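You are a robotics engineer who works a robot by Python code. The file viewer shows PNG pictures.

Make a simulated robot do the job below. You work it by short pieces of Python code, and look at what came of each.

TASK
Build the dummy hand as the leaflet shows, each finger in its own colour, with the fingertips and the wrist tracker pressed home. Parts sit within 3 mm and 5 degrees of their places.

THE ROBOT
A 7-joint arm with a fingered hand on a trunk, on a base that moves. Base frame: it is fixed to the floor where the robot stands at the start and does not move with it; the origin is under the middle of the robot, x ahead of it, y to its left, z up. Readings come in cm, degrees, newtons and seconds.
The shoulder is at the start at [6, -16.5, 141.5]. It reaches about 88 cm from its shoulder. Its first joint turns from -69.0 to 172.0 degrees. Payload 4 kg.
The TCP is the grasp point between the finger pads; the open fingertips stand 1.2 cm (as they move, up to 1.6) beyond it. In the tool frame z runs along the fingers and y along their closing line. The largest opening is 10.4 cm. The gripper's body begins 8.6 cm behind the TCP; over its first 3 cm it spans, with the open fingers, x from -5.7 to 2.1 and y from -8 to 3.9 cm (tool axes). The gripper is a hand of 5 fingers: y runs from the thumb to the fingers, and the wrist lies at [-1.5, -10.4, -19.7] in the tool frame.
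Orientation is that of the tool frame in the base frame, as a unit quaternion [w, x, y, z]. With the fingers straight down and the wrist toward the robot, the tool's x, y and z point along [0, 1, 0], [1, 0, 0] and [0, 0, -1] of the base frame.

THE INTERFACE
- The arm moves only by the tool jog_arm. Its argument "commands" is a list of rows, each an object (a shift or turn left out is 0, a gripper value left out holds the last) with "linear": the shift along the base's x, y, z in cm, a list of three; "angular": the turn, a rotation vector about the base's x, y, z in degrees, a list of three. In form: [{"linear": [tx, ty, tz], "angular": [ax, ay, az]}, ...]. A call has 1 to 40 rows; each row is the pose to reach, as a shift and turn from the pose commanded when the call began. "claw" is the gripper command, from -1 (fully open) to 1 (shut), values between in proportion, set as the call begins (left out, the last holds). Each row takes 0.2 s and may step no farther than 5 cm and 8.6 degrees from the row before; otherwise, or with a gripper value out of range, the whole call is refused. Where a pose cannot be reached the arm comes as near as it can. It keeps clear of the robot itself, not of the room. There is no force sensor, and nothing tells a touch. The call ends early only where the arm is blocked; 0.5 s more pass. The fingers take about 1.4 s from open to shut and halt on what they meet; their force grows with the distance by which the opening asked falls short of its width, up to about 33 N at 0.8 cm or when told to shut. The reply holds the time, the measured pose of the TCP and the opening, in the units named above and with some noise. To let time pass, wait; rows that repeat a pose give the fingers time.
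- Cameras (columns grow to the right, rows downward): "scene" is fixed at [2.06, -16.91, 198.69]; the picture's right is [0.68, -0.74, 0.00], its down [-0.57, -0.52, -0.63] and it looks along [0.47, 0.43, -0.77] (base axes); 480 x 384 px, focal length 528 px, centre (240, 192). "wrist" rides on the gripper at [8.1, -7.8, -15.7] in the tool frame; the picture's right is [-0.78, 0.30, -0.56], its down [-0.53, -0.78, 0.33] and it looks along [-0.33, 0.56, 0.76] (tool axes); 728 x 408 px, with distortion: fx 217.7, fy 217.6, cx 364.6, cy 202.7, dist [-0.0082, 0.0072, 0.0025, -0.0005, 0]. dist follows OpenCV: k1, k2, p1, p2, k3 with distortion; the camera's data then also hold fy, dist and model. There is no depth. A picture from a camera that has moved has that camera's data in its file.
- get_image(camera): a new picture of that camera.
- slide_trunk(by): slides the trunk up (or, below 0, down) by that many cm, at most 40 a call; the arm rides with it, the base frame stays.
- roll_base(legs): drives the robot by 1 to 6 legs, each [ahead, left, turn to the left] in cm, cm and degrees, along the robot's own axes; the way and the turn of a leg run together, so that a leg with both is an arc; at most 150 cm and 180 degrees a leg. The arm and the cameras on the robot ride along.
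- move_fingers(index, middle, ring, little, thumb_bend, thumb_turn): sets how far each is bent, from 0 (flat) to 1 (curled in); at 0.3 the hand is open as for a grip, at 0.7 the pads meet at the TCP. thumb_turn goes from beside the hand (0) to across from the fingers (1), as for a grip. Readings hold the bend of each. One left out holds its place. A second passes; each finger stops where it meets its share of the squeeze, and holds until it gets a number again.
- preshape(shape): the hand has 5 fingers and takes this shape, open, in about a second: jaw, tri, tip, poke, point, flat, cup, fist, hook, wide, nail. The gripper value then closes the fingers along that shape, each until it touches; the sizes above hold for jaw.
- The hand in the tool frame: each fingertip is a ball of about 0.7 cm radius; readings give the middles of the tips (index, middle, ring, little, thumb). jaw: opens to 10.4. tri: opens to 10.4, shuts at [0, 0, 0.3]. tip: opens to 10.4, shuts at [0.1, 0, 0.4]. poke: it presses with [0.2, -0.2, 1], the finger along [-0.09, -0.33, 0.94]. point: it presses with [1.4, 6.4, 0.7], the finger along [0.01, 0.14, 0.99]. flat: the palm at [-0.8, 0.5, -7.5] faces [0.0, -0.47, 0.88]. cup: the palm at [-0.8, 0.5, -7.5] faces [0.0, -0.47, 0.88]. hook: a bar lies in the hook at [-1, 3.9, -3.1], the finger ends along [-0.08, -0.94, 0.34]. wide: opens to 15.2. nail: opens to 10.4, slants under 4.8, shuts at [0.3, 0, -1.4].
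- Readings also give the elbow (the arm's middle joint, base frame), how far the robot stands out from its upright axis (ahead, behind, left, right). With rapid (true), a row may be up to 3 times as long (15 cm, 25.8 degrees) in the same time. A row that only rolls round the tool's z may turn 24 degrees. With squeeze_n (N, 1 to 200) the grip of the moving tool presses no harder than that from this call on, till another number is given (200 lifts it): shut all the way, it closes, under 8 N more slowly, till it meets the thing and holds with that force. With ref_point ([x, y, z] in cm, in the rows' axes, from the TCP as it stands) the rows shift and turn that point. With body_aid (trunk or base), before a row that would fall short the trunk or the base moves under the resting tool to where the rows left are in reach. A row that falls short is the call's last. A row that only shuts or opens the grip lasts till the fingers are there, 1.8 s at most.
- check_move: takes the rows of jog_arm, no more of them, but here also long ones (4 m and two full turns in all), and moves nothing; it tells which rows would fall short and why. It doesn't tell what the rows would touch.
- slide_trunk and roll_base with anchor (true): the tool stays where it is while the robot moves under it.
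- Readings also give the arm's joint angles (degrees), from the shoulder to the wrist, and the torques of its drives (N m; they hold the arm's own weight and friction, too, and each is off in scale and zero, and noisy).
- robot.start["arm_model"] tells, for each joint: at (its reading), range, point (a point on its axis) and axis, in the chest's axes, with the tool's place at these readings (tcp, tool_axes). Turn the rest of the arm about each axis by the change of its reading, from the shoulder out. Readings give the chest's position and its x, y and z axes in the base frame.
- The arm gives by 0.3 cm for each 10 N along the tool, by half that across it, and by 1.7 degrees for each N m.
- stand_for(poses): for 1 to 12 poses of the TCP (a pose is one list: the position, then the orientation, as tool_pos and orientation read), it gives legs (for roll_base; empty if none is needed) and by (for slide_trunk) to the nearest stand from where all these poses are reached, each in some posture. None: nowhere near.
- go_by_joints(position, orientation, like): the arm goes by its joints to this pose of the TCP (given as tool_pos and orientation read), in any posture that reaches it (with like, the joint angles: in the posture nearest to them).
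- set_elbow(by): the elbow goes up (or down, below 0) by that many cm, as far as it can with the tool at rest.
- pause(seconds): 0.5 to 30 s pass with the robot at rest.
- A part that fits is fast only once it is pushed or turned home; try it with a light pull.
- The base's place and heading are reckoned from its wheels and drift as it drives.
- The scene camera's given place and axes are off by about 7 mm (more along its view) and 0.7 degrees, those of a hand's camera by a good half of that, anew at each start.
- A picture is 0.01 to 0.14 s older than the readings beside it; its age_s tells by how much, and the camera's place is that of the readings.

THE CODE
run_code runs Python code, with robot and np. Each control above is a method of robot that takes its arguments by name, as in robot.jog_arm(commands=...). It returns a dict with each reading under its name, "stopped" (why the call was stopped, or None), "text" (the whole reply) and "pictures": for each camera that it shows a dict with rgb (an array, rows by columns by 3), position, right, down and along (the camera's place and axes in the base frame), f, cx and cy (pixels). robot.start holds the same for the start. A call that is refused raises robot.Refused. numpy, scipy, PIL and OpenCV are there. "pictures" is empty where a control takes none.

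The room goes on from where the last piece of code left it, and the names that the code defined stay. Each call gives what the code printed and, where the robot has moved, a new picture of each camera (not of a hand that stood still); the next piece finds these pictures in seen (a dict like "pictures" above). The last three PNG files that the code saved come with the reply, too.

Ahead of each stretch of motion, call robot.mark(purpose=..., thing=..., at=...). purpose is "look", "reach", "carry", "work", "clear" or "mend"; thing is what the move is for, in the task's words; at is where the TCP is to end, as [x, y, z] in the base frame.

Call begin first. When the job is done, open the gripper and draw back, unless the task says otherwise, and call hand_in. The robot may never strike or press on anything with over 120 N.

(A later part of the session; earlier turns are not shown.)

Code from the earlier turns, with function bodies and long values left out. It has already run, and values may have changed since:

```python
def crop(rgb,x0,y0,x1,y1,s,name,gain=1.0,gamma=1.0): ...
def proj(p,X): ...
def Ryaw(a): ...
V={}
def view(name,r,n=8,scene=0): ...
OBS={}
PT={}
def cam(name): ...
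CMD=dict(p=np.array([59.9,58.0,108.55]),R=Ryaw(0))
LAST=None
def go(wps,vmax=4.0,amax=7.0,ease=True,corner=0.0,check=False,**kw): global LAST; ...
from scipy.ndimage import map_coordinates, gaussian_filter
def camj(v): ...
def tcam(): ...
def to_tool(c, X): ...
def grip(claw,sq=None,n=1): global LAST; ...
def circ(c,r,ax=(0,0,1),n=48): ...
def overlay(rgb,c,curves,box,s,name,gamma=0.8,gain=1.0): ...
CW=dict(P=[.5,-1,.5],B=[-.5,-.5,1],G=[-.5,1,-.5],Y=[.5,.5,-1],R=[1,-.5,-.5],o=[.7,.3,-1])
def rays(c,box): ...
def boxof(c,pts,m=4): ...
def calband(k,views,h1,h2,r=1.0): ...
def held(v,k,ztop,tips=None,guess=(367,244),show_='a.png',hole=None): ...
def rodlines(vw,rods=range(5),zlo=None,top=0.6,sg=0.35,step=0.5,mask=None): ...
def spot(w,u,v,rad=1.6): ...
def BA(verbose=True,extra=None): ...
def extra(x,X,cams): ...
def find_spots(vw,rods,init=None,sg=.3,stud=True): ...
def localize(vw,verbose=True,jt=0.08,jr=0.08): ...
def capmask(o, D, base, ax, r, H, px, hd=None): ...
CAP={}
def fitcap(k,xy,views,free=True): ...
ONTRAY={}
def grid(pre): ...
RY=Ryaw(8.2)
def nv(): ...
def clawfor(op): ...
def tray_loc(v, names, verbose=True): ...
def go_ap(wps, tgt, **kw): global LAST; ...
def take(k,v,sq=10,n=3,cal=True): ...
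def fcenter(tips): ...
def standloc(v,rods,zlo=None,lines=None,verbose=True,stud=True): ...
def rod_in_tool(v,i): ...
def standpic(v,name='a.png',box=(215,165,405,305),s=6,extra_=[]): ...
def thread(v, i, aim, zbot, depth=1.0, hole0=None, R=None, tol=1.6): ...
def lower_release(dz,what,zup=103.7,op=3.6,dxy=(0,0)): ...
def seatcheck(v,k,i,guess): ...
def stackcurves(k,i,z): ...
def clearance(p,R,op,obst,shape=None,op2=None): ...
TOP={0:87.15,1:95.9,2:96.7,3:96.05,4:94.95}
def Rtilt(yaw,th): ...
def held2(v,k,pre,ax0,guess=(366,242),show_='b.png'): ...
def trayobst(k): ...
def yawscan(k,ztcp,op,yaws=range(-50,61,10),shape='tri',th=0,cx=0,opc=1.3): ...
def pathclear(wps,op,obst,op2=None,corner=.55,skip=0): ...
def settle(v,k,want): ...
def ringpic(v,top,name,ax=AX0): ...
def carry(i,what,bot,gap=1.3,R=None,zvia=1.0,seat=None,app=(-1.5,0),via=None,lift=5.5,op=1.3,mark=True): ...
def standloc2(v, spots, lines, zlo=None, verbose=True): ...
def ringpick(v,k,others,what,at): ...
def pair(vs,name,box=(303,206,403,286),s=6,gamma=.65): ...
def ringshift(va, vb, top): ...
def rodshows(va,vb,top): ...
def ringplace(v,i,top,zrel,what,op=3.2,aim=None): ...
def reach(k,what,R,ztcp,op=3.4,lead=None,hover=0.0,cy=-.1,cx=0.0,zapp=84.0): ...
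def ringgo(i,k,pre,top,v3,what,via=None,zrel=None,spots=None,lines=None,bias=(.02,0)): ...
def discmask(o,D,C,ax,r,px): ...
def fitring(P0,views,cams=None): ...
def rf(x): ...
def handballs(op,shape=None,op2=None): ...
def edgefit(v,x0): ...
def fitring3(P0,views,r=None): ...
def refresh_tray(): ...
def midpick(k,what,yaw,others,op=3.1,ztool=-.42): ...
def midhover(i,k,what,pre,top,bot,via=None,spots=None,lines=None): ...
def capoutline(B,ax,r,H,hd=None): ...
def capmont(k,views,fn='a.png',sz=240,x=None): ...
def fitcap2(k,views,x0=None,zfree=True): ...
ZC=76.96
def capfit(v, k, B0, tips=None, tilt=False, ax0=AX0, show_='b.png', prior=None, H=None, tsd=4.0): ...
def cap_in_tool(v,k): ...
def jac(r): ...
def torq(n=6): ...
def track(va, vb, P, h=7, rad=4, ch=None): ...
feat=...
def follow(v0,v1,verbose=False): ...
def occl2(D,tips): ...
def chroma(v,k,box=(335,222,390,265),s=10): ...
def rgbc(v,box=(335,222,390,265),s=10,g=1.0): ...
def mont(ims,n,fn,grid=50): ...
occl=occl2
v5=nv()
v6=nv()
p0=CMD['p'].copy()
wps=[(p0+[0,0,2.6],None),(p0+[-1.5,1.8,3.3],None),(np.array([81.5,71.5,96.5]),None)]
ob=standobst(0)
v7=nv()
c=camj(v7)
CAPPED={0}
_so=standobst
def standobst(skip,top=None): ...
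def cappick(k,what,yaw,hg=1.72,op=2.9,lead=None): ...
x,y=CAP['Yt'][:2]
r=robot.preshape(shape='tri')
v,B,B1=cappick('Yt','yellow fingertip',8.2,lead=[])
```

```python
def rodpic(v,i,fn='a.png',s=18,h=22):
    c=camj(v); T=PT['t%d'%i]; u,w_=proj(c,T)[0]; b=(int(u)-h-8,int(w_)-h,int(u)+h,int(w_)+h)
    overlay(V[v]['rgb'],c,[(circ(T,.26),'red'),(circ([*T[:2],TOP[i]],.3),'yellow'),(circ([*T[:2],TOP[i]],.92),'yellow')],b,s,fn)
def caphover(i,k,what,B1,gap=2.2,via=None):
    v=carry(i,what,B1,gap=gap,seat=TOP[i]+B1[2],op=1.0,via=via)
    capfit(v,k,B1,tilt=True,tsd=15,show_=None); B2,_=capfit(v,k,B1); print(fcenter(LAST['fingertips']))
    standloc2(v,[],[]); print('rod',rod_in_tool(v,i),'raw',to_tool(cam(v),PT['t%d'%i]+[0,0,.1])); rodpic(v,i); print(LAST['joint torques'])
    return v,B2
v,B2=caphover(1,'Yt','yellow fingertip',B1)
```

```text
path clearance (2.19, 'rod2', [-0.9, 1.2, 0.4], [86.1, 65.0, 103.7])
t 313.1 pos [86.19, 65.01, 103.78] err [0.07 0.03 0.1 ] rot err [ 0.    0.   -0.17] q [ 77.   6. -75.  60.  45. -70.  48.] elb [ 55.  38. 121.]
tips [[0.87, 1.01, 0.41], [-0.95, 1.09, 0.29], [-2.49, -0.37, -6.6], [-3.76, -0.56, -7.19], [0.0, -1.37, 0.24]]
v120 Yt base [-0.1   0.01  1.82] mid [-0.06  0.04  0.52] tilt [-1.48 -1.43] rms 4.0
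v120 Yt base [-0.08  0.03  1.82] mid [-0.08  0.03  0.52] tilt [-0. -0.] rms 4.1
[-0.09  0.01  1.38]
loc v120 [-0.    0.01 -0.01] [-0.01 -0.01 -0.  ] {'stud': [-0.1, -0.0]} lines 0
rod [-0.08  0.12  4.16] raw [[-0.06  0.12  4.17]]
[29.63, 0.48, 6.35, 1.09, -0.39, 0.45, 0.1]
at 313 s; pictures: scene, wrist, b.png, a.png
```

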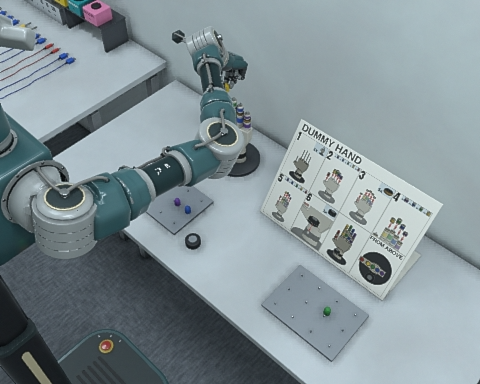

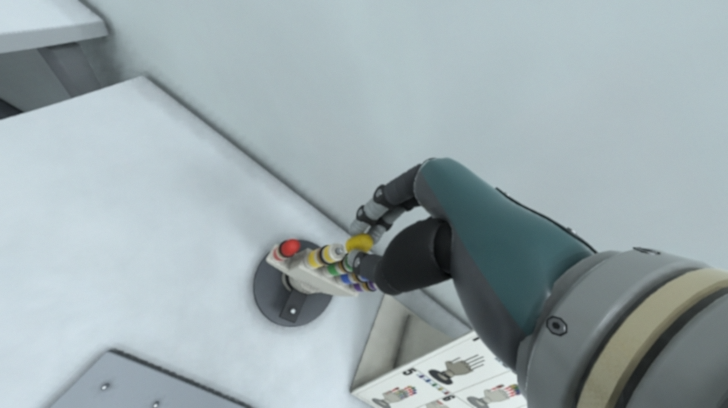

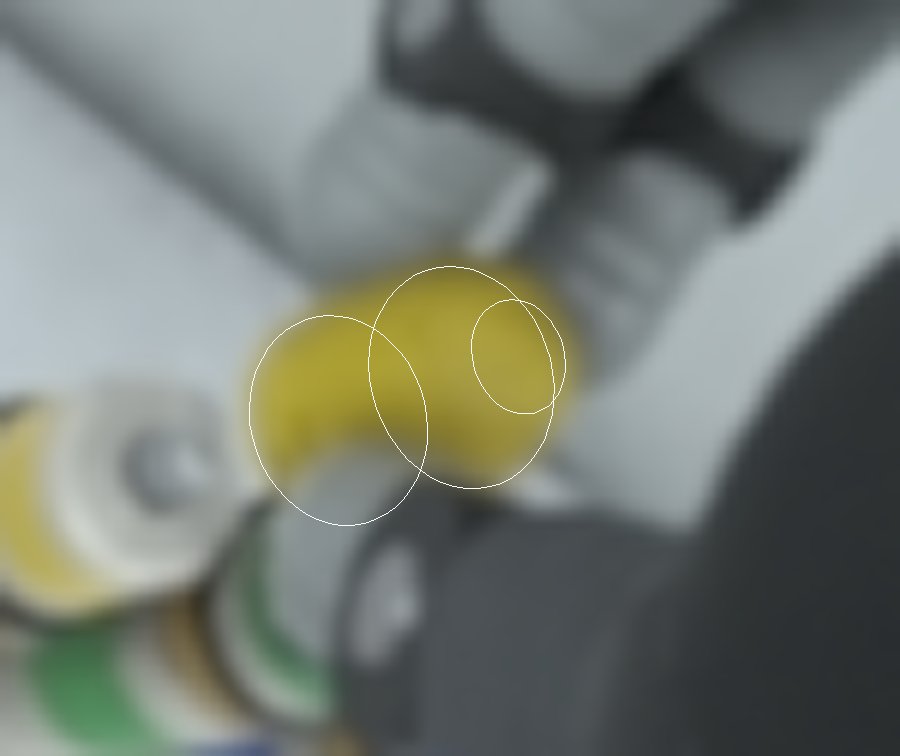

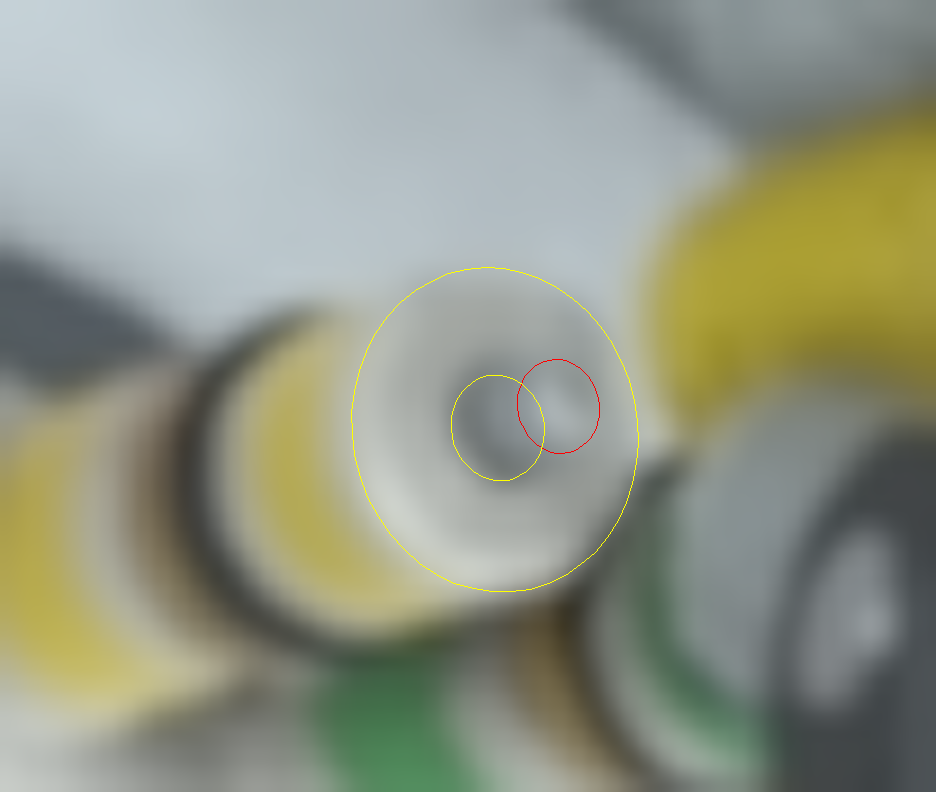

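```python
def mkfeat(v,i):
    global feat
    ca=camj(v); feat={'f_stud':PT['stud'].copy()}
    def front(j,z,r):
        T=PT['t%d'%j]; d=(ca['position']-T)*[1,1,0]; return np.array([*T[:2],z])+d/np.linalg.norm(d)*r
    feat['f_red']=front(0,88.9,.9); feat['f_cap0']=np.array([*PT['t0'][:2],92.5])
    for j in range(1,5):
        if j<=i+1: feat['f_l%d'%j]=front(j,93.3,.9)
    for k,P in feat.items(): PT[k]=P
def capenter(v,i,k,B2,nudge=(0,0)):
    global tau0
    tau0=LAST['joint torques'][0]; mkfeat(v,i)
    v2,ok=thread(v,i,(B2[0]-nudge[0],B2[1]-nudge[1]),B2[2],depth=.6)
    follow(v,v2); print('rod',rod_in_tool(v2,i),'force %.1f'%((tau0-LAST['joint torques'][0])/.64)); capfit(v2,k,B2,show_=None)
    mont([rgbc(q,box=(325,222,390,268),s=9,g=.8) for q in(v,v2)],2,'a.png',45); return v2
v2=capenter(v,1,'Yt',B2,nudge=(.01,.02))
```

```text
corr [ 0.11  0.03 -2.35]
t 314.8 pos [86.26, 65.11, 100.98] err [0.03 0.1  0.25] rot err [ 0.1  -0.24 -0.01] q [ 75.   5. -76.  59.  43. -67.  49.] elb [ 55.  38. 120.]
tips [[0.87, 1.01, 0.41], [-0.88, 0.93, 0.38], [0.0, -1.37, 0.24]] [24.93, -0.48, 4.92, 0.54, 0.16, -0.02, -0.02]
loc v121 [ 0.   -0.    0.02] [-0.01 -0.03 -0.04] {'f_stud': [0.0, 0.1], 'f_red': [0.2, 0.1], 'f_cap0': [-0.5, -0.2], 'f_l1': [0.2, 0.1], 'f_l2': [0.0, -0.1]} lines 0
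rod [-0.13 -0.05  1.41] force 7.3
v121 Yt base [-0.15  0.    1.82] mid [-0.15  0.    0.52] tilt [-0. -0.] rms 19.6
at 315 s; pictures: scene, wrist, a.png
```

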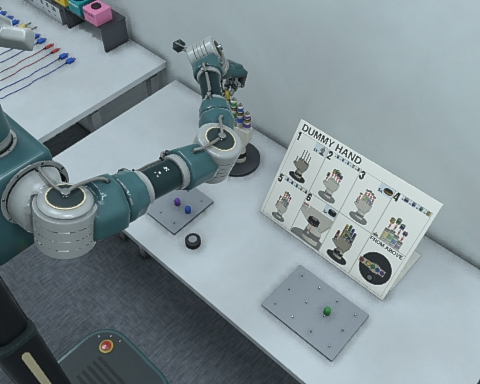

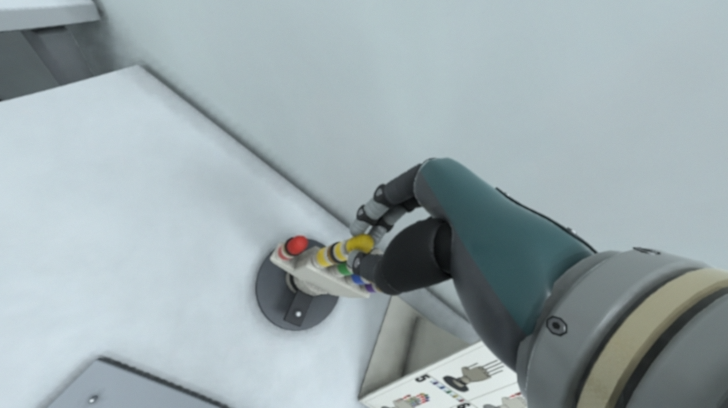

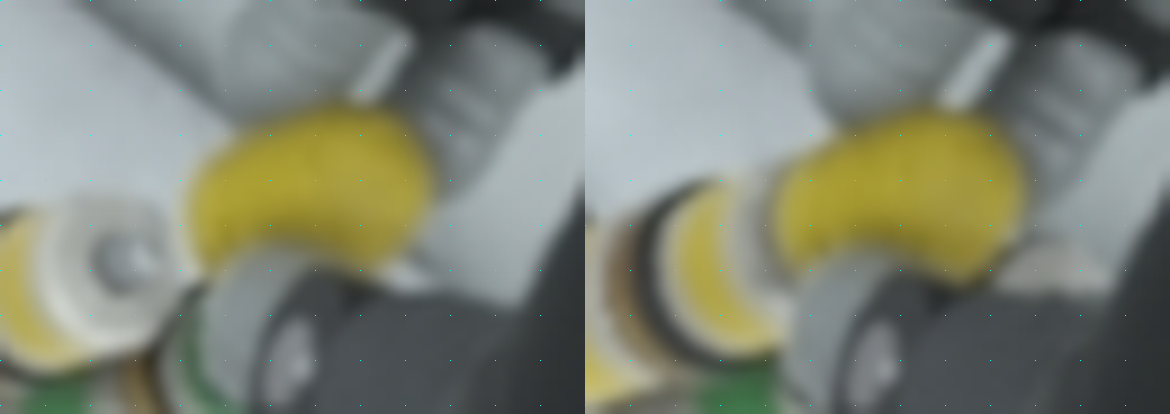

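```python
def cappress(v,i,k,what,B2,dz=1.55):
    robot.mark(purpose='work',thing=what,at=[round(CMD['p'][0],1),round(CMD['p'][1],1),round(TOP[i]+B2[2],1)])
    r=go([(CMD['p']-[0,0,.05],None),(CMD['p']-[0,0,dz],None)],vmax=.22,ease=False,claw=1,squeeze_n=25)
    F=(tau0-r['joint torques'][0])/.64; v3=nv(); view(v3,r,n=8); follow(v,v3); rod=rod_in_tool(v3,i)
    zr=PT['t%d'%i][2]+.1+rod[2]; print('force %.1f'%F,'rod',rod,'tcp z',zr,'cap base z',zr-B2[2],'seat',TOP[i],[r['fingertips'][j] for j in(0,1,4)])
    if F<19: mont([rgbc(q,box=(325,222,390,268),s=9,g=.8) for q in(v,v3)],2,'a.png',45); return v3,None
    zc=CMD['p'][2]+F*.049+.36
    r=go([(np.array([*CMD['p'][:2],zc]),None)],vmax=.5,ease=False,claw=1,squeeze_n=25)
    v4=nv(); view(v4,r,n=8); follow(v,v4); print('pull %.1f'%((r['joint torques'][0]-tau0)/.64),'rod',rod_in_tool(v4,i),[r['fingertips'][j] for j in(0,1,4)])
    mont([rgbc(q,box=(325,222,390,268),s=9,g=.8) for q in(v3,v4)],2,'a.png',45); return v3,v4
v3,v4=cappress(v,1,'Yt','yellow fingertip',B2)
```

```text
t 316.9 pos [86.14, 65.24, 100.19] err [-0.09  0.23  1.01] rot err [ 0.28 -0.55 -0.01] q [ 74.   4. -77.  57.  43. -65.  49.] elb [ 55.  38. 120.]
loc v122 [0.01 0.   0.02] [-0.03 -0.01 -0.02] {'f_stud': [0.0, 0.2], 'f_red': [0.2, -0.1], 'f_cap0': [-0.5, 0.3], 'f_l1': [0.2, -0.1], 'f_l2': [-0.0, -0.3]} lines 0
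force 19.9 rod [-0.31  0.09  0.55] tcp z 100.13028370836838 cap base z 98.31327202346576 seat 98.75 [[0.96, 0.3, 0.12], [-0.85, 1.3, 0.43], [-0.23, -1.27, 0.28]]
t 317.9 pos [86.09, 65.23, 100.29] err [-0.14  0.22 -0.22] rot err [ 0.08  0.09 -0.01] q [ 74.   5. -76.  58.  43. -66.  49.] elb [ 54.  38. 120.]
loc v123 [ 0.01 -0.    0.02] [-0.02 -0.    0.04] {'f_stud': [0.2, 0.2], 'f_red': [0.0, 0.0], 'f_cap0': [0.0, 0.0], 'f_l1': [0.1, 0.1], 'f_l2': [-0.3, -0.3]} lines 0
pull 5.4 rod [-0.41  0.12  0.69] [[0.96, 0.28, 0.22], [-1.14, 1.28, 0.43], [-0.38, -1.1, 0.23]]
at 318 s; pictures: scene, wrist, a.png
```

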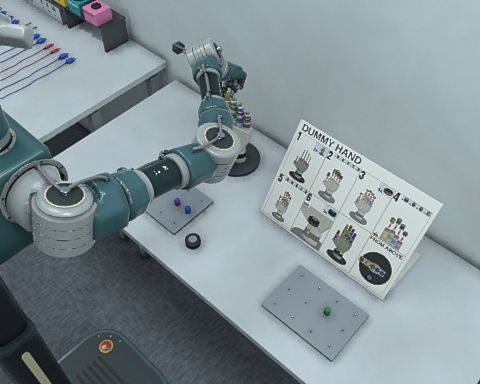

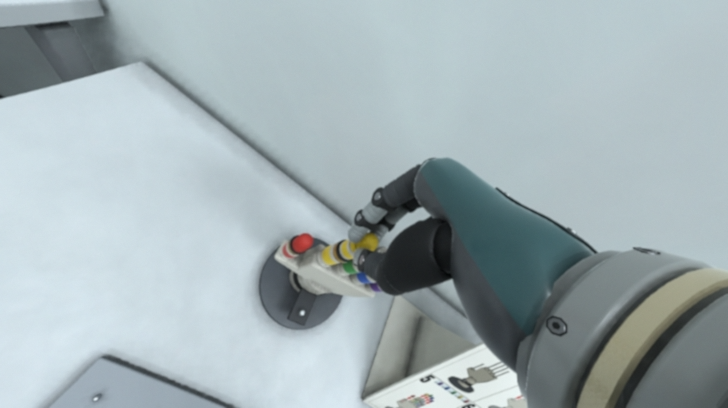

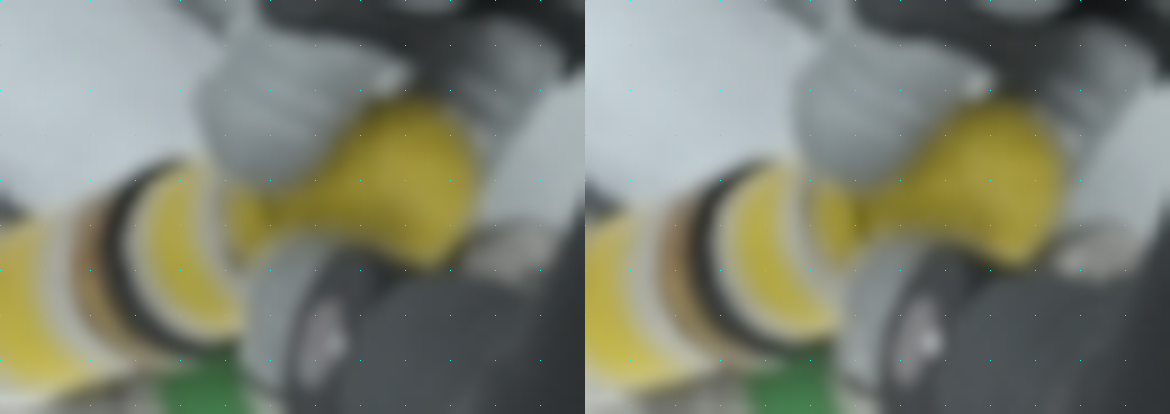

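```python
def capz(v,i,k,useocc=True,show_=None,dome=True):
    w=V[v]; c=camj(v); T=PT['t%d'%i]; z0=TOP[i]
    box=boxof(c,np.r_[circ([*T[:2],z0+(1.2 if dome else 0)],.9),circ([*T[:2],z0+2.9],.8)],3); D=rays(c,box)
    ok=~occl(rays(tcam(),box),w['read']['fingertips']) if useocc else np.ones(D.shape[:2],bool)
    img=(w['rgb']@np.array(CW[k[0]]))[box[1]:box[3],box[0]:box[2]]
    def f(x):
        B=np.array([T[0],T[1],z0+x[0]]); m=gaussian_filter(capmask(c['position'],D,B,np.array([0,0,1.]),.8,2.5,np.linalg.norm(B-c['position'])/c['f']),1.4)
        h,w_=m.shape; U,Vv=np.meshgrid(np.linspace(-1,1,w_),np.linspace(-1,1,h)); A=np.stack([m,m*U,m*Vv,np.ones_like(m)],-1)[ok]
        return A@np.linalg.lstsq(A,img[ok],rcond=None)[0]-img[ok]
    zs=np.arange(-.6,1.0,.02); e=[np.mean(f([z])**2) for z in zs]; z=zs[np.argmin(e)]
    if show_:
        u,w_=proj(c,[*T[:2],z0+1.2])[0]; overlay(w['rgb'],c,[(L,'white') for L in capoutline([T[0],T[1],z0+z],[0,0,1],.8,2.5)],(int(u)-34,int(w_)-24,int(u)+26,int(w_)+24),14,show_)
    return round(float(z),2),round(float(np.sqrt(min(e))),1)
for q in('v112','v113','v114','v115','v116'): print(q,capz(q,0,'Rt'))
for q in('v120','v121','v122','v123'): print(q,'red',capz(q,0,'Rt',False,dome=False))
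for q in('v121','v122','v123'): print(q,capz(q,1,'Yt',show_='a.png'))
```

```text
v112 (0.72, 6.2)
v113 (0.7, 9.9)
v114 (0.26, 3.8)
v115 (0.14, 3.7)
v116 (0.24, 3.4)
v120 red (0.12, 10.5)
v121 red (0.1, 10.4)
v122 red (0.08, 10.7)
v123 red (0.1, 11.8)
v121 (0.5, 4.3)
v122 (-0.02, 5.2)
v123 (0.04, 5.6)
at 318 s; pictures: a.png
```

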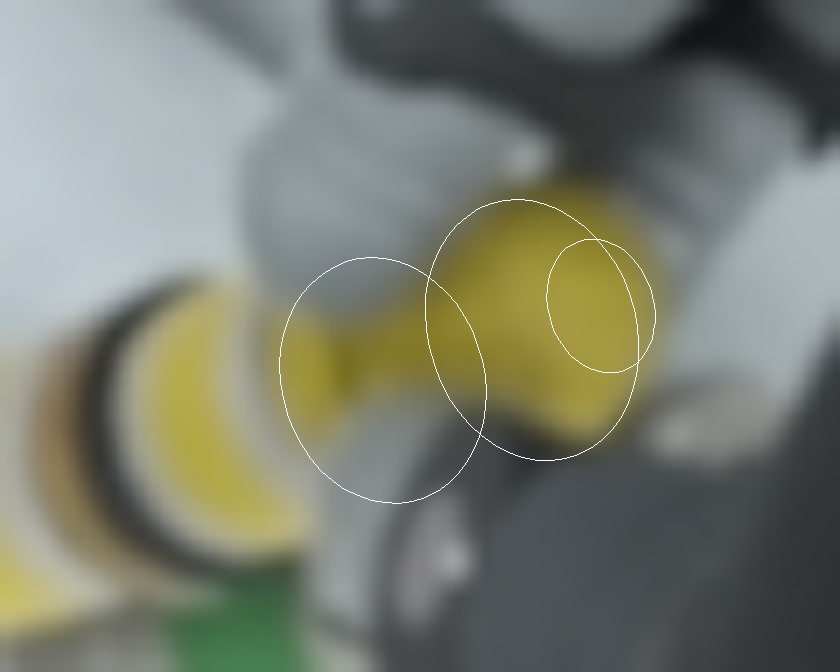

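```python
def caprelease(i,k,what,zup):
    robot.mark(purpose='clear',thing=what,at=[round(CMD['p'][0],1),round(CMD['p'][1],1),zup])
    grip(clawfor(2.9),200)
    r=go([(np.array([*CMD['p'][:2],zup]),None)],vmax=2.5); v7=nv(); view(v7,r,n=8); CAPPED.add(i); follow(v,v7)
    print('cap z',capz(v7,i,k,dome=False,show_='c.png')); return v7
v7=caprelease(1,'Yt','yellow fingertip',103.4)
CAP['Pt']=fitcap2('Pt',['v3','v4','v32','v48','v55','v118','v119'])[:4]; CAP['Bt']=fitcap2('Bt',['v3','v4','v32','v33','v54','v55','v118','v119'])[:4]
for k in('Pt','Bt'):
    ONTRAY[k]=(*CAP[k][:2],.82,ZC+2.5); yawscan(k,ZC+1.7,2.9,yaws=range(-30,41,7),opc=1.0)
```

```text
t 319.4 None open 2.87 tips [[0.88, 2.17, 0.39], [-0.95, 2.19, 0.33], [-0.11, -2.32, 0.29]] [86.39, 64.96, 100.51]
t 320.3 pos [86.38, 65.09, 103.39] err [ 0.15  0.08 -0.01] rot err [-0.08 -0.09 -0.17] q [ 77.   5. -75.  60.  44. -69.  48.] elb [ 55.  38. 121.]
loc v124 [-0.01 -0.01  0.01] [ 0.06  0.05 -0.02] {'f_stud': [0.1, -0.1], 'f_red': [-0.1, -0.3], 'f_cap0': [-0.2, 0.2], 'f_l1': [0.2, 0.2], 'f_l2': [0.0, -0.1]} lines 0
cap z (-0.04, 19.0)
Pt [61.32 60.75  0.8   2.4  77.13] 2.602994805503316
Bt [61.46 56.49  0.78  2.47 77.11] 4.978826310555776
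Pt tri [(-30, 0.63, 'd12'), (-23, 0.74, 'd12'), (-16, 0.85, 'd12'), (-9, 0.86, 'd12'), (-2, 0.73, 'd12'), (5, 0.59, 'd12'), (12, 0.46, 'd12'), (19, 0.34, 'd12'), (26, 0.23, 'd12'), (33, 0.15, 'd12'), (40, 0.09, 'd12')]
Bt tri [(-30, 0.48, 'd13'), (-23, 0.49, 'd13'), (-16, 0.5, 'd13'), (-9, 0.52, 'd13'), (-2, 0.53, 'd13'), (5, 0.54, 'd13'), (12, 0.55, 'd13'), (19, 0.55, 'd13'), (26, 0.56, 'd13'), (33, 0.57, 'd13'), (40, 0.58, 'd13')]
at 320 s; pictures: scene, wrist, c.png
```

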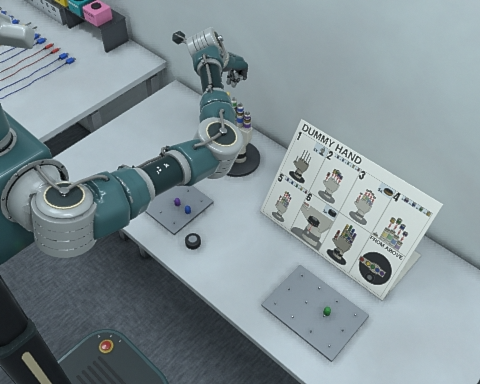

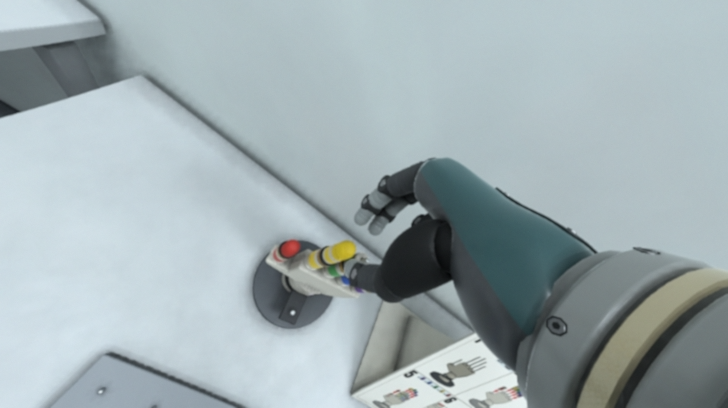

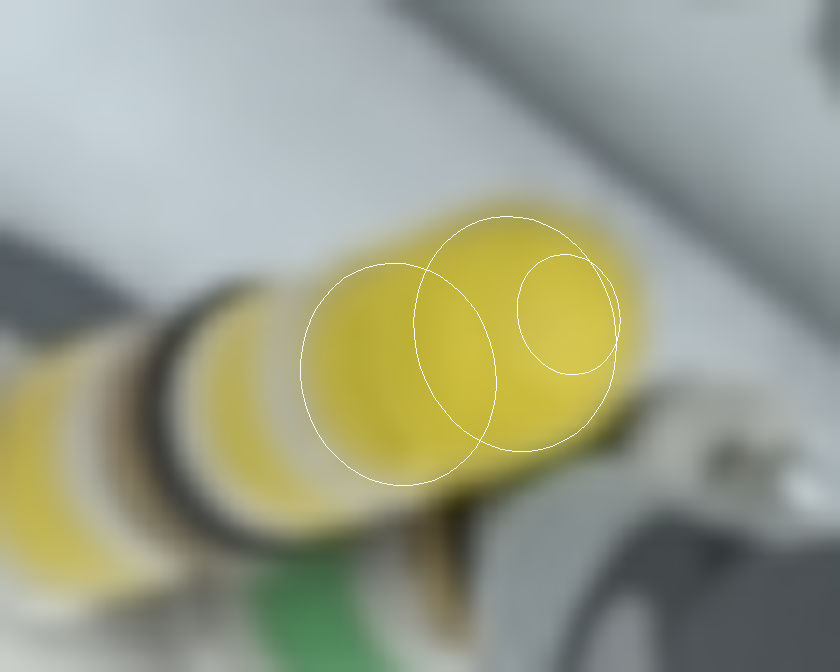

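```python
v,B,B1=cappick('Pt','purple fingertip',8.2,hg=1.7)
```

```text
path clearance (0.84, 'cap1', [-0.9, 2.2, 0.4], [83.3, 64.8, 103.3]) (2.44, 'd12', [0.9, 2.2, 0.4], [61.2, 60.7, 80.6])
t 323.3 pos [61.23, 60.8, 78.81] err [0.   0.09 0.06] rot err [-0.08 -0.09 -0.17] q [ 47.  23. -93.  99.   9. -71.  85.] elb [ 45.  27. 106.]
pre [-0.01  0.13  1.77] [[0.88, 2.17, 0.39], [-0.95, 2.19, 0.33], [0.02, -2.33, 0.31]]
v125 Pt base [0.04 0.1  1.77] mid [0.04 0.1  0.47] tilt [ 0. -0.] rms 1.4
t 325.0 None open 0.81 tips [[0.89, 1.15, 0.46], [-0.87, 1.11, 0.36], [-0.07, -1.26, 0.24]] [61.22, 60.79, 78.81]
[0.03 0.09 1.36]
v125 Pt base [0.17 0.01 1.78] mid [0.01 0.1  0.49] tilt [ 7.18 -4.08] rms 1.1
v126 Pt base [0.12 0.05 1.78] mid [-0.02  0.11  0.49] tilt [ 5.93 -2.61] rms 1.3
v126 Pt base [-0.    0.12  1.79] mid [-0.    0.12  0.49] tilt [ 0. -0.] rms 1.5
at 325 s; pictures: scene, wrist, d.png, b.png
```

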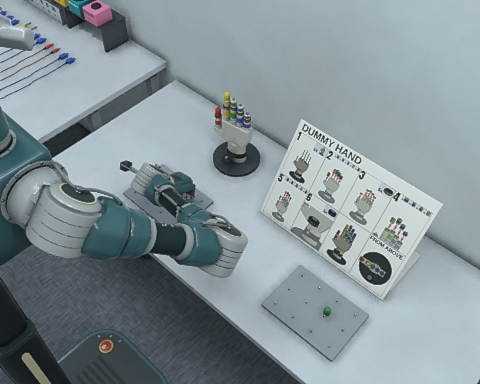

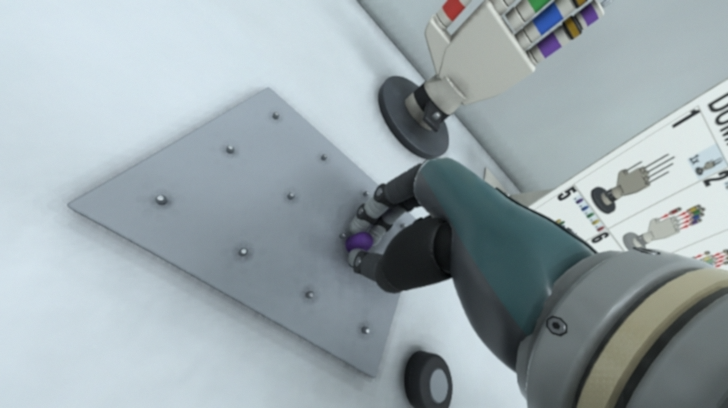

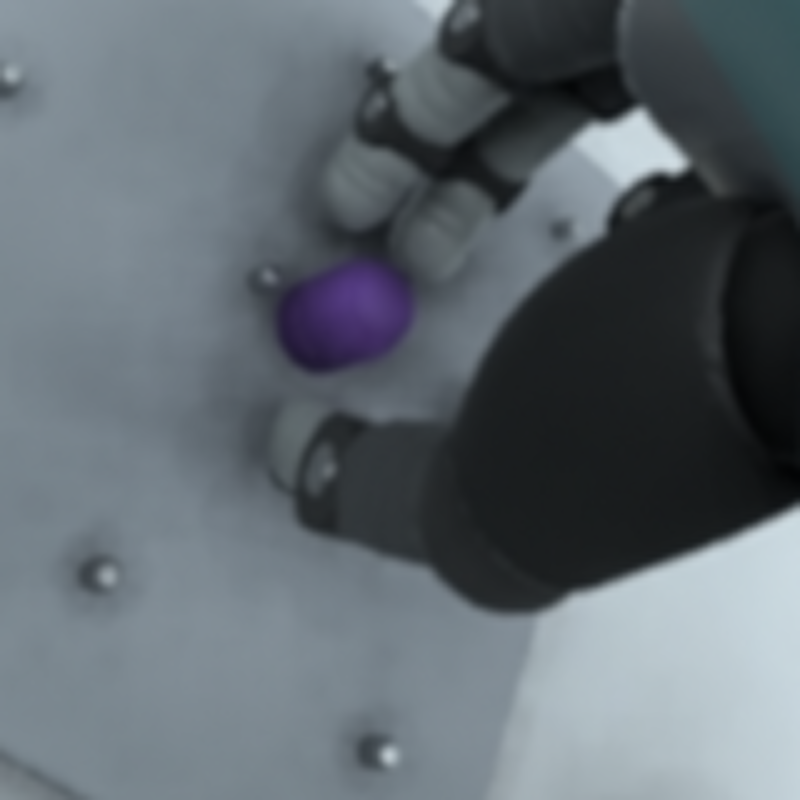

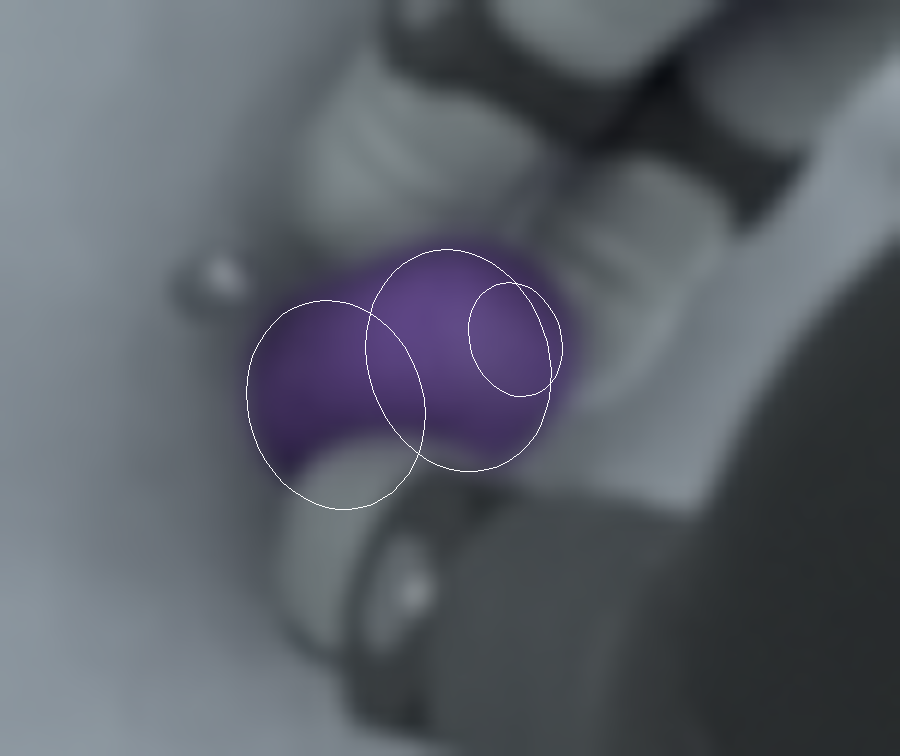

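```python
v,B2=caphover(4,'Pt','purple fingertip',B1)
print(clearance(np.array([*CMD['p'][:2],98.7]),RY,2.9,standobst(4)),clearance(np.array([*CMD['p'][:2],98.7]),RY,.8,standobst(4)))
```

```text
path clearance (1.56, 'rod3', [0.9, 1.2, 0.4], [86.1, 57.8, 102.4])
t 327.8 pos [87.21, 57.77, 102.13] err [ 0.13 -0.05 -0.01] rot err [ 0.    0.   -0.17] q [ 76.  15. -76.  66.  48. -66.  46.] elb [ 54.  32. 121.]
tips [[0.89, 1.15, 0.46], [-0.96, 0.95, 0.26], [-2.49, -0.42, -6.63], [-3.71, -0.55, -7.16], [0.03, -1.24, 0.33]]
v127 Pt base [0.04 0.16 1.79] mid [-0.04  0.16  0.49] tilt [ 3.48 -0.06] rms 1.2
v127 Pt base [-0.01  0.17  1.79] mid [-0.01  0.17  0.49] tilt [ 0. -0.] rms 1.4
[0.07 0.1  1.34]
loc v127 [-0.    0.01 -0.  ] [-0.01 -0.01 -0.  ] {'stud': [-0.1, -0.0]} lines 0
rod [0.11 0.25 4.01] raw [[0.12 0.25 4.01]]
[29.77, 0.89, 6.93, 1.06, -0.38, 0.46, 0.11]
(0.69, 'stack3', [0.9, 2.2, 0.4]) (-0.0, 'stack3', [0.9, 1.1, 0.4])
at 328 s; pictures: scene, wrist, b.png, a.png
```

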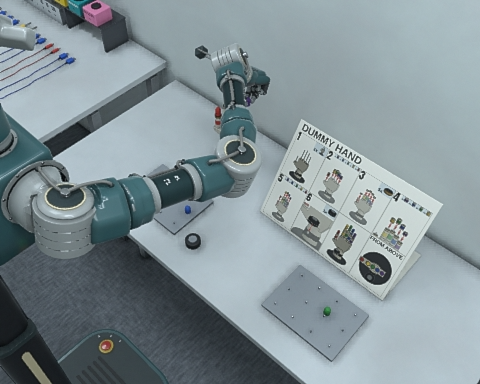

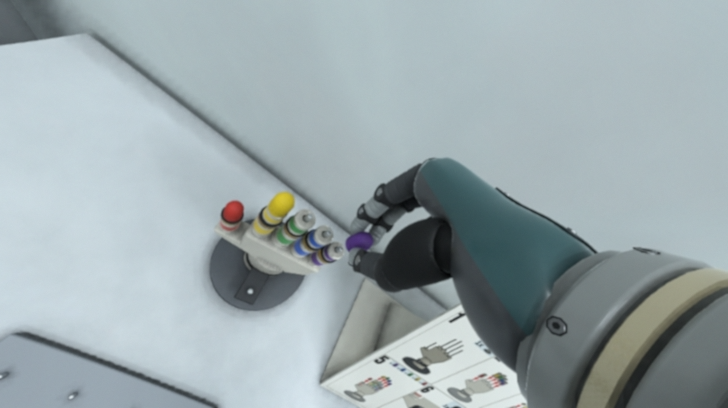

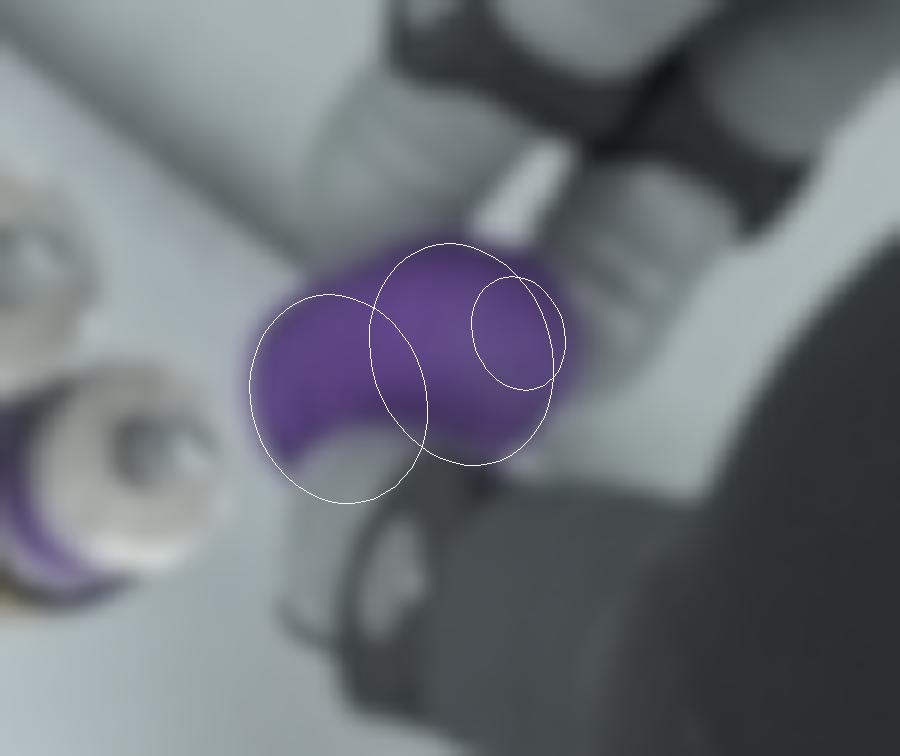

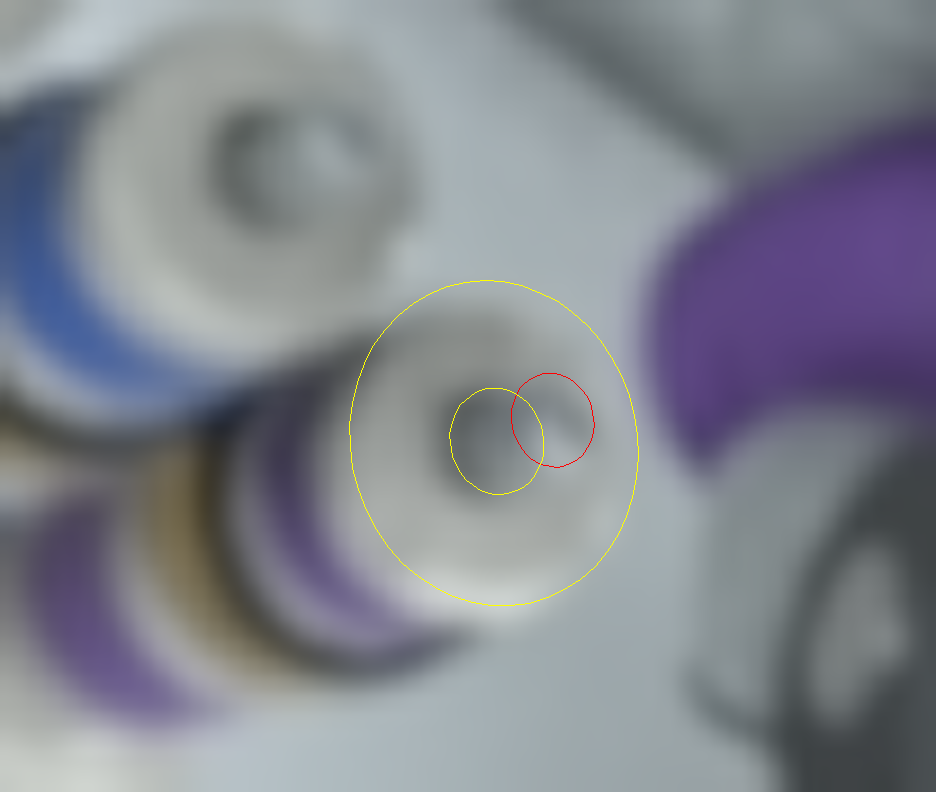

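```python
def capenter(v,i,k,B2,nudge=(0,0),R2=None):
    global tau0
    tau0=LAST['joint torques'][0]; mkfeat(v,i); R=CMD['R']; R2=R if R2 is None else R2
    rod=CMD['p']+R@(rod_in_tool(v,i)+[nudge[0],nudge[1],0]); p=rod-R2@np.array(B2); print('corr',p-CMD['p'])
    print(clearance(p-[0,0,1.2],R2,.9,standobst(i)))
    r=go([(p+[0,0,.6],R2),(p-[0,0,.6],None)],vmax=.55,amax=4,ease=False); v2=nv(); view(v2,r,n=6); print([r['fingertips'][j] for j in(0,1,4)])
    follow(v,v2); print('rod',rod_in_tool(v2,i),'force %.1f'%((tau0-LAST['joint torques'][0])/.64),'capz',capz(v2,i,k)); capfit(v2,k,B2,show_=None)
    mont([rgbc(q,box=(325,222,390,268),s=9,g=.8) for q in(v,v2)],2,'a.png',45); return v2
B2=np.array([0.0,.14,1.79])
v2=capenter(v,4,'Pt',B2,nudge=(-.05,-.02),R2=Ryaw(-2))
```

```text
corr [ 0.08  0.09 -2.22]
(0.26, 'stack3', [0.9, 1.2, 0.4])
t 329.5 pos [87.2, 57.8, 99.37] err [ 0.04 -0.11  0.05] rot err [-0.01 -0.32 -0.11] q [ 74.  12. -77.  63.  41. -69.  57.] elb [ 54.  34. 119.]
[[0.89, 1.15, 0.46], [-0.96, 0.95, 0.26], [-0.14, -1.25, 0.36]]
loc v128 [ 0.01  0.01 -0.08] [-0.05  0.06  0.12] {'f_stud': [-0.4, -0.0], 'f_red': [1.4, -0.4], 'f_cap0': [-1.5, -0.7], 'f_l1': [0.9, 0.2], 'f_l2': [0.2, 1.1], 'f_l3': [0.0, 0.6], 'f_l4': [-1.0, -0.4]} lines 0
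rod [0.17 0.03 1.17] force 4.8 capz (0.5, 2.9)
v128 Pt base [-0.07  0.16  1.79] mid [-0.07  0.16  0.49] tilt [-0. -0.] rms 4.3
at 329 s; pictures: scene, wrist, a.png
```

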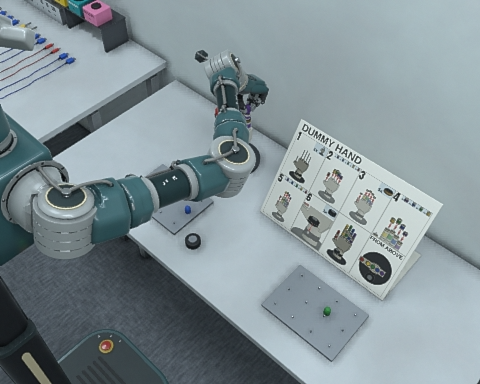

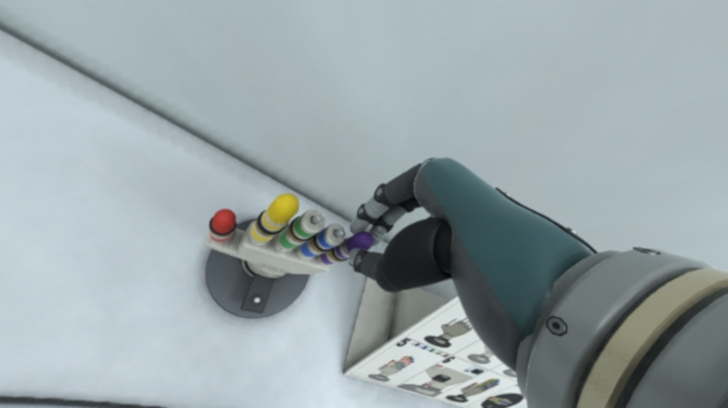

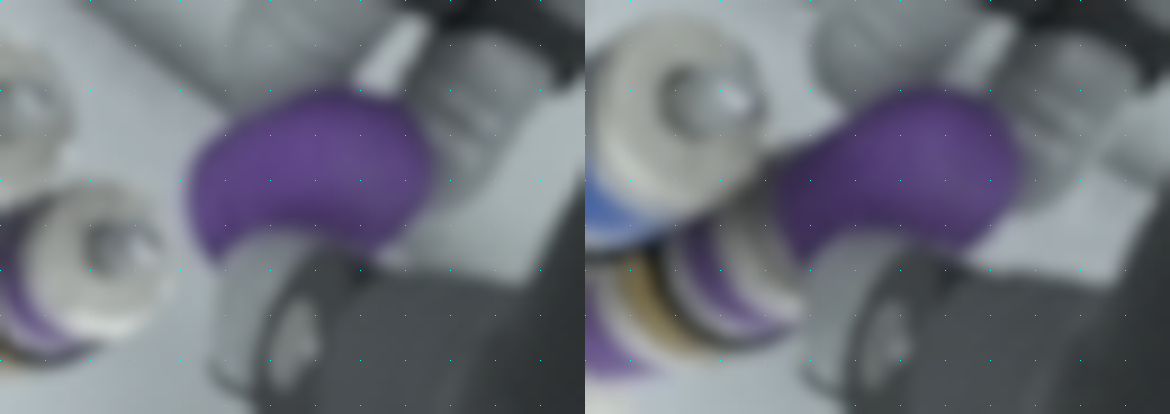

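```python
standloc2(v2,[],[]); print(rod_in_tool(v2,4),to_tool(cam(v2),PT['t4']+[0,0,.1]))
c=camj(v2)
overlay(V[v2]['rgb'],c,[(circ(PT['t%d'%i],.26),'red') for i in(2,3,4)]+[(circ([*PT['t%d'%i][:2],TOP[i]],r_),'yellow') for i in(2,3,4) for r_ in(.3,.9)]+[(L,'white') for L in capoutline([*PT['t4'][:2],97.6],[0,0,1],.8,2.5)],(295,205,380,270),12,'a.png')
```

```text
loc v128 [-0.    0.02 -0.01] [-0.04 -0.01 -0.01] {'stud': [-0.2, -0.0]} lines 0
[0.1  0.04 1.3 ] [[0.14 0.02 1.32]]
at 329 s; pictures: a.png
```

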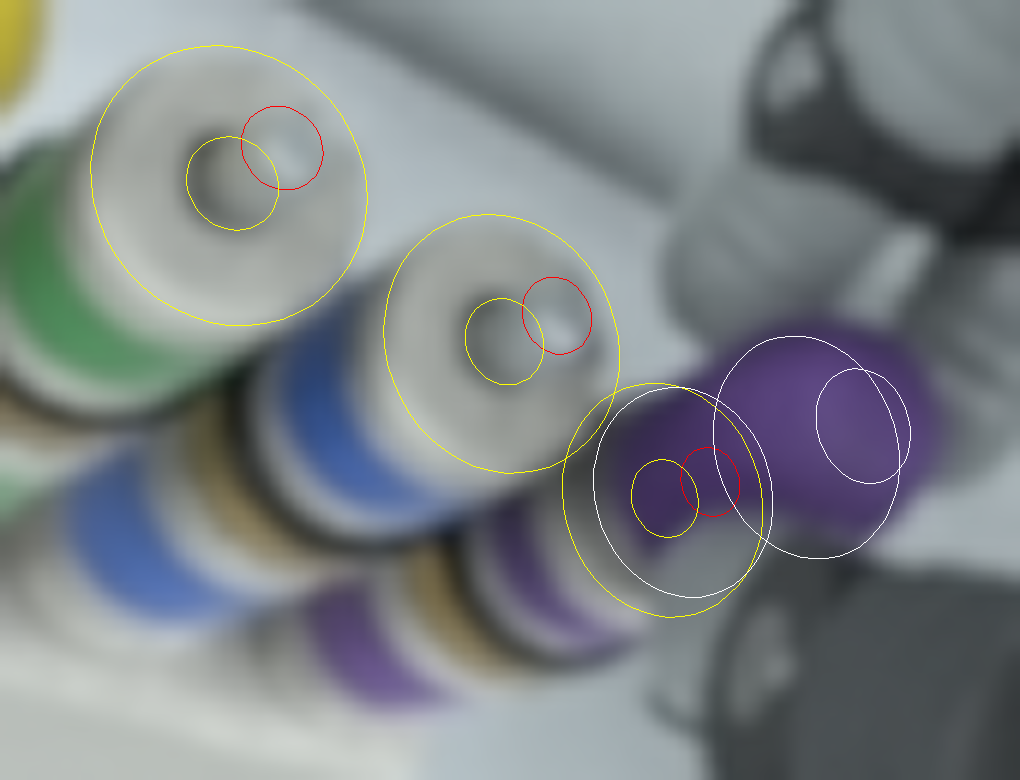

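```python
c=camj(v2)
for i in(2,3): OBS[v2]['t%d'%i]=(*(proj(c,PT['t%d'%i])[0]+(.6,.35)),.3)
localize(v2); v=v2; mkfeat(v,4); print(rod_in_tool(v,4),capz(v,4,'Pt'))
v3,v4=cappress(v,4,'Pt','purple fingertip',B2,dz=1.6)
print(capz(v3,4,'Pt'),v4 and capz(v4,4,'Pt',show_='b.png'))
```

```text
loc v128 [-0.    0.02  0.01] [-0.08 -0.03 -0.01] {'stud': [0.1, 0.1], 't2': [-0.0, -0.0], 't3': [-0.1, -0.0]} lines 0
[0.05 0.03 1.28] (0.5, 2.2)
t 331.1 pos [87.46, 57.78, 98.76] err [ 0.3  -0.13  1.04] rot err [ 0.15 -0.81 -0.11] q [ 74.  12. -79.  62.  41. -67.  58.] elb [ 54.  34. 119.]
loc v129 [-0.03 -0.03  0.  ] [-0.07  0.01  0.13] {'f_stud': [0.0, -0.3], 'f_red': [0.6, 0.2], 'f_cap0': [-0.3, 0.0], 'f_l1': [-0.0, -0.0], 'f_l2': [-0.3, -0.4], 'f_l3': [0.3, 0.2], 'f_l4': [-0.0, 0.2]} lines 0
force 25.2 rod [ 0.16 -0.09  0.62] tcp z 98.6838937268516 cap base z 96.89389372685159 seat 97.3 [[1.14, 0.82, 0.39], [-0.46, 1.15, 0.36], [-0.4, -1.2, 0.22]]
t 332.4 pos [87.21, 57.75, 99.02] err [ 0.05 -0.16 -0.3 ] rot err [-0.33 -0.16 -0.27] q [ 74.  12. -78.  63.  41. -68.  58.] elb [ 54.  34. 119.]
loc v130 [ 0.06  0.01 -0.15] [-0.05  0.08  0.12] {'f_stud': [-0.6, 0.1], 'f_red': [1.1, -0.4], 'f_cap0': [-0.2, -0.7], 'f_l1': [0.4, 0.1], 'f_l2': [0.0, 0.1], 'f_l3': [-0.1, 0.1], 'f_l4': [-0.4, 0.7]} lines 0
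pull 6.5 rod [0.29 0.28 0.88] [[1.25, 1.48, 0.52], [-0.9, -0.61, -0.6], [0.31, -0.7, 0.16]]
(-0.06, 2.8) (0.26, 4.0)
at 332 s; pictures: scene, wrist, a.png, b.png
```

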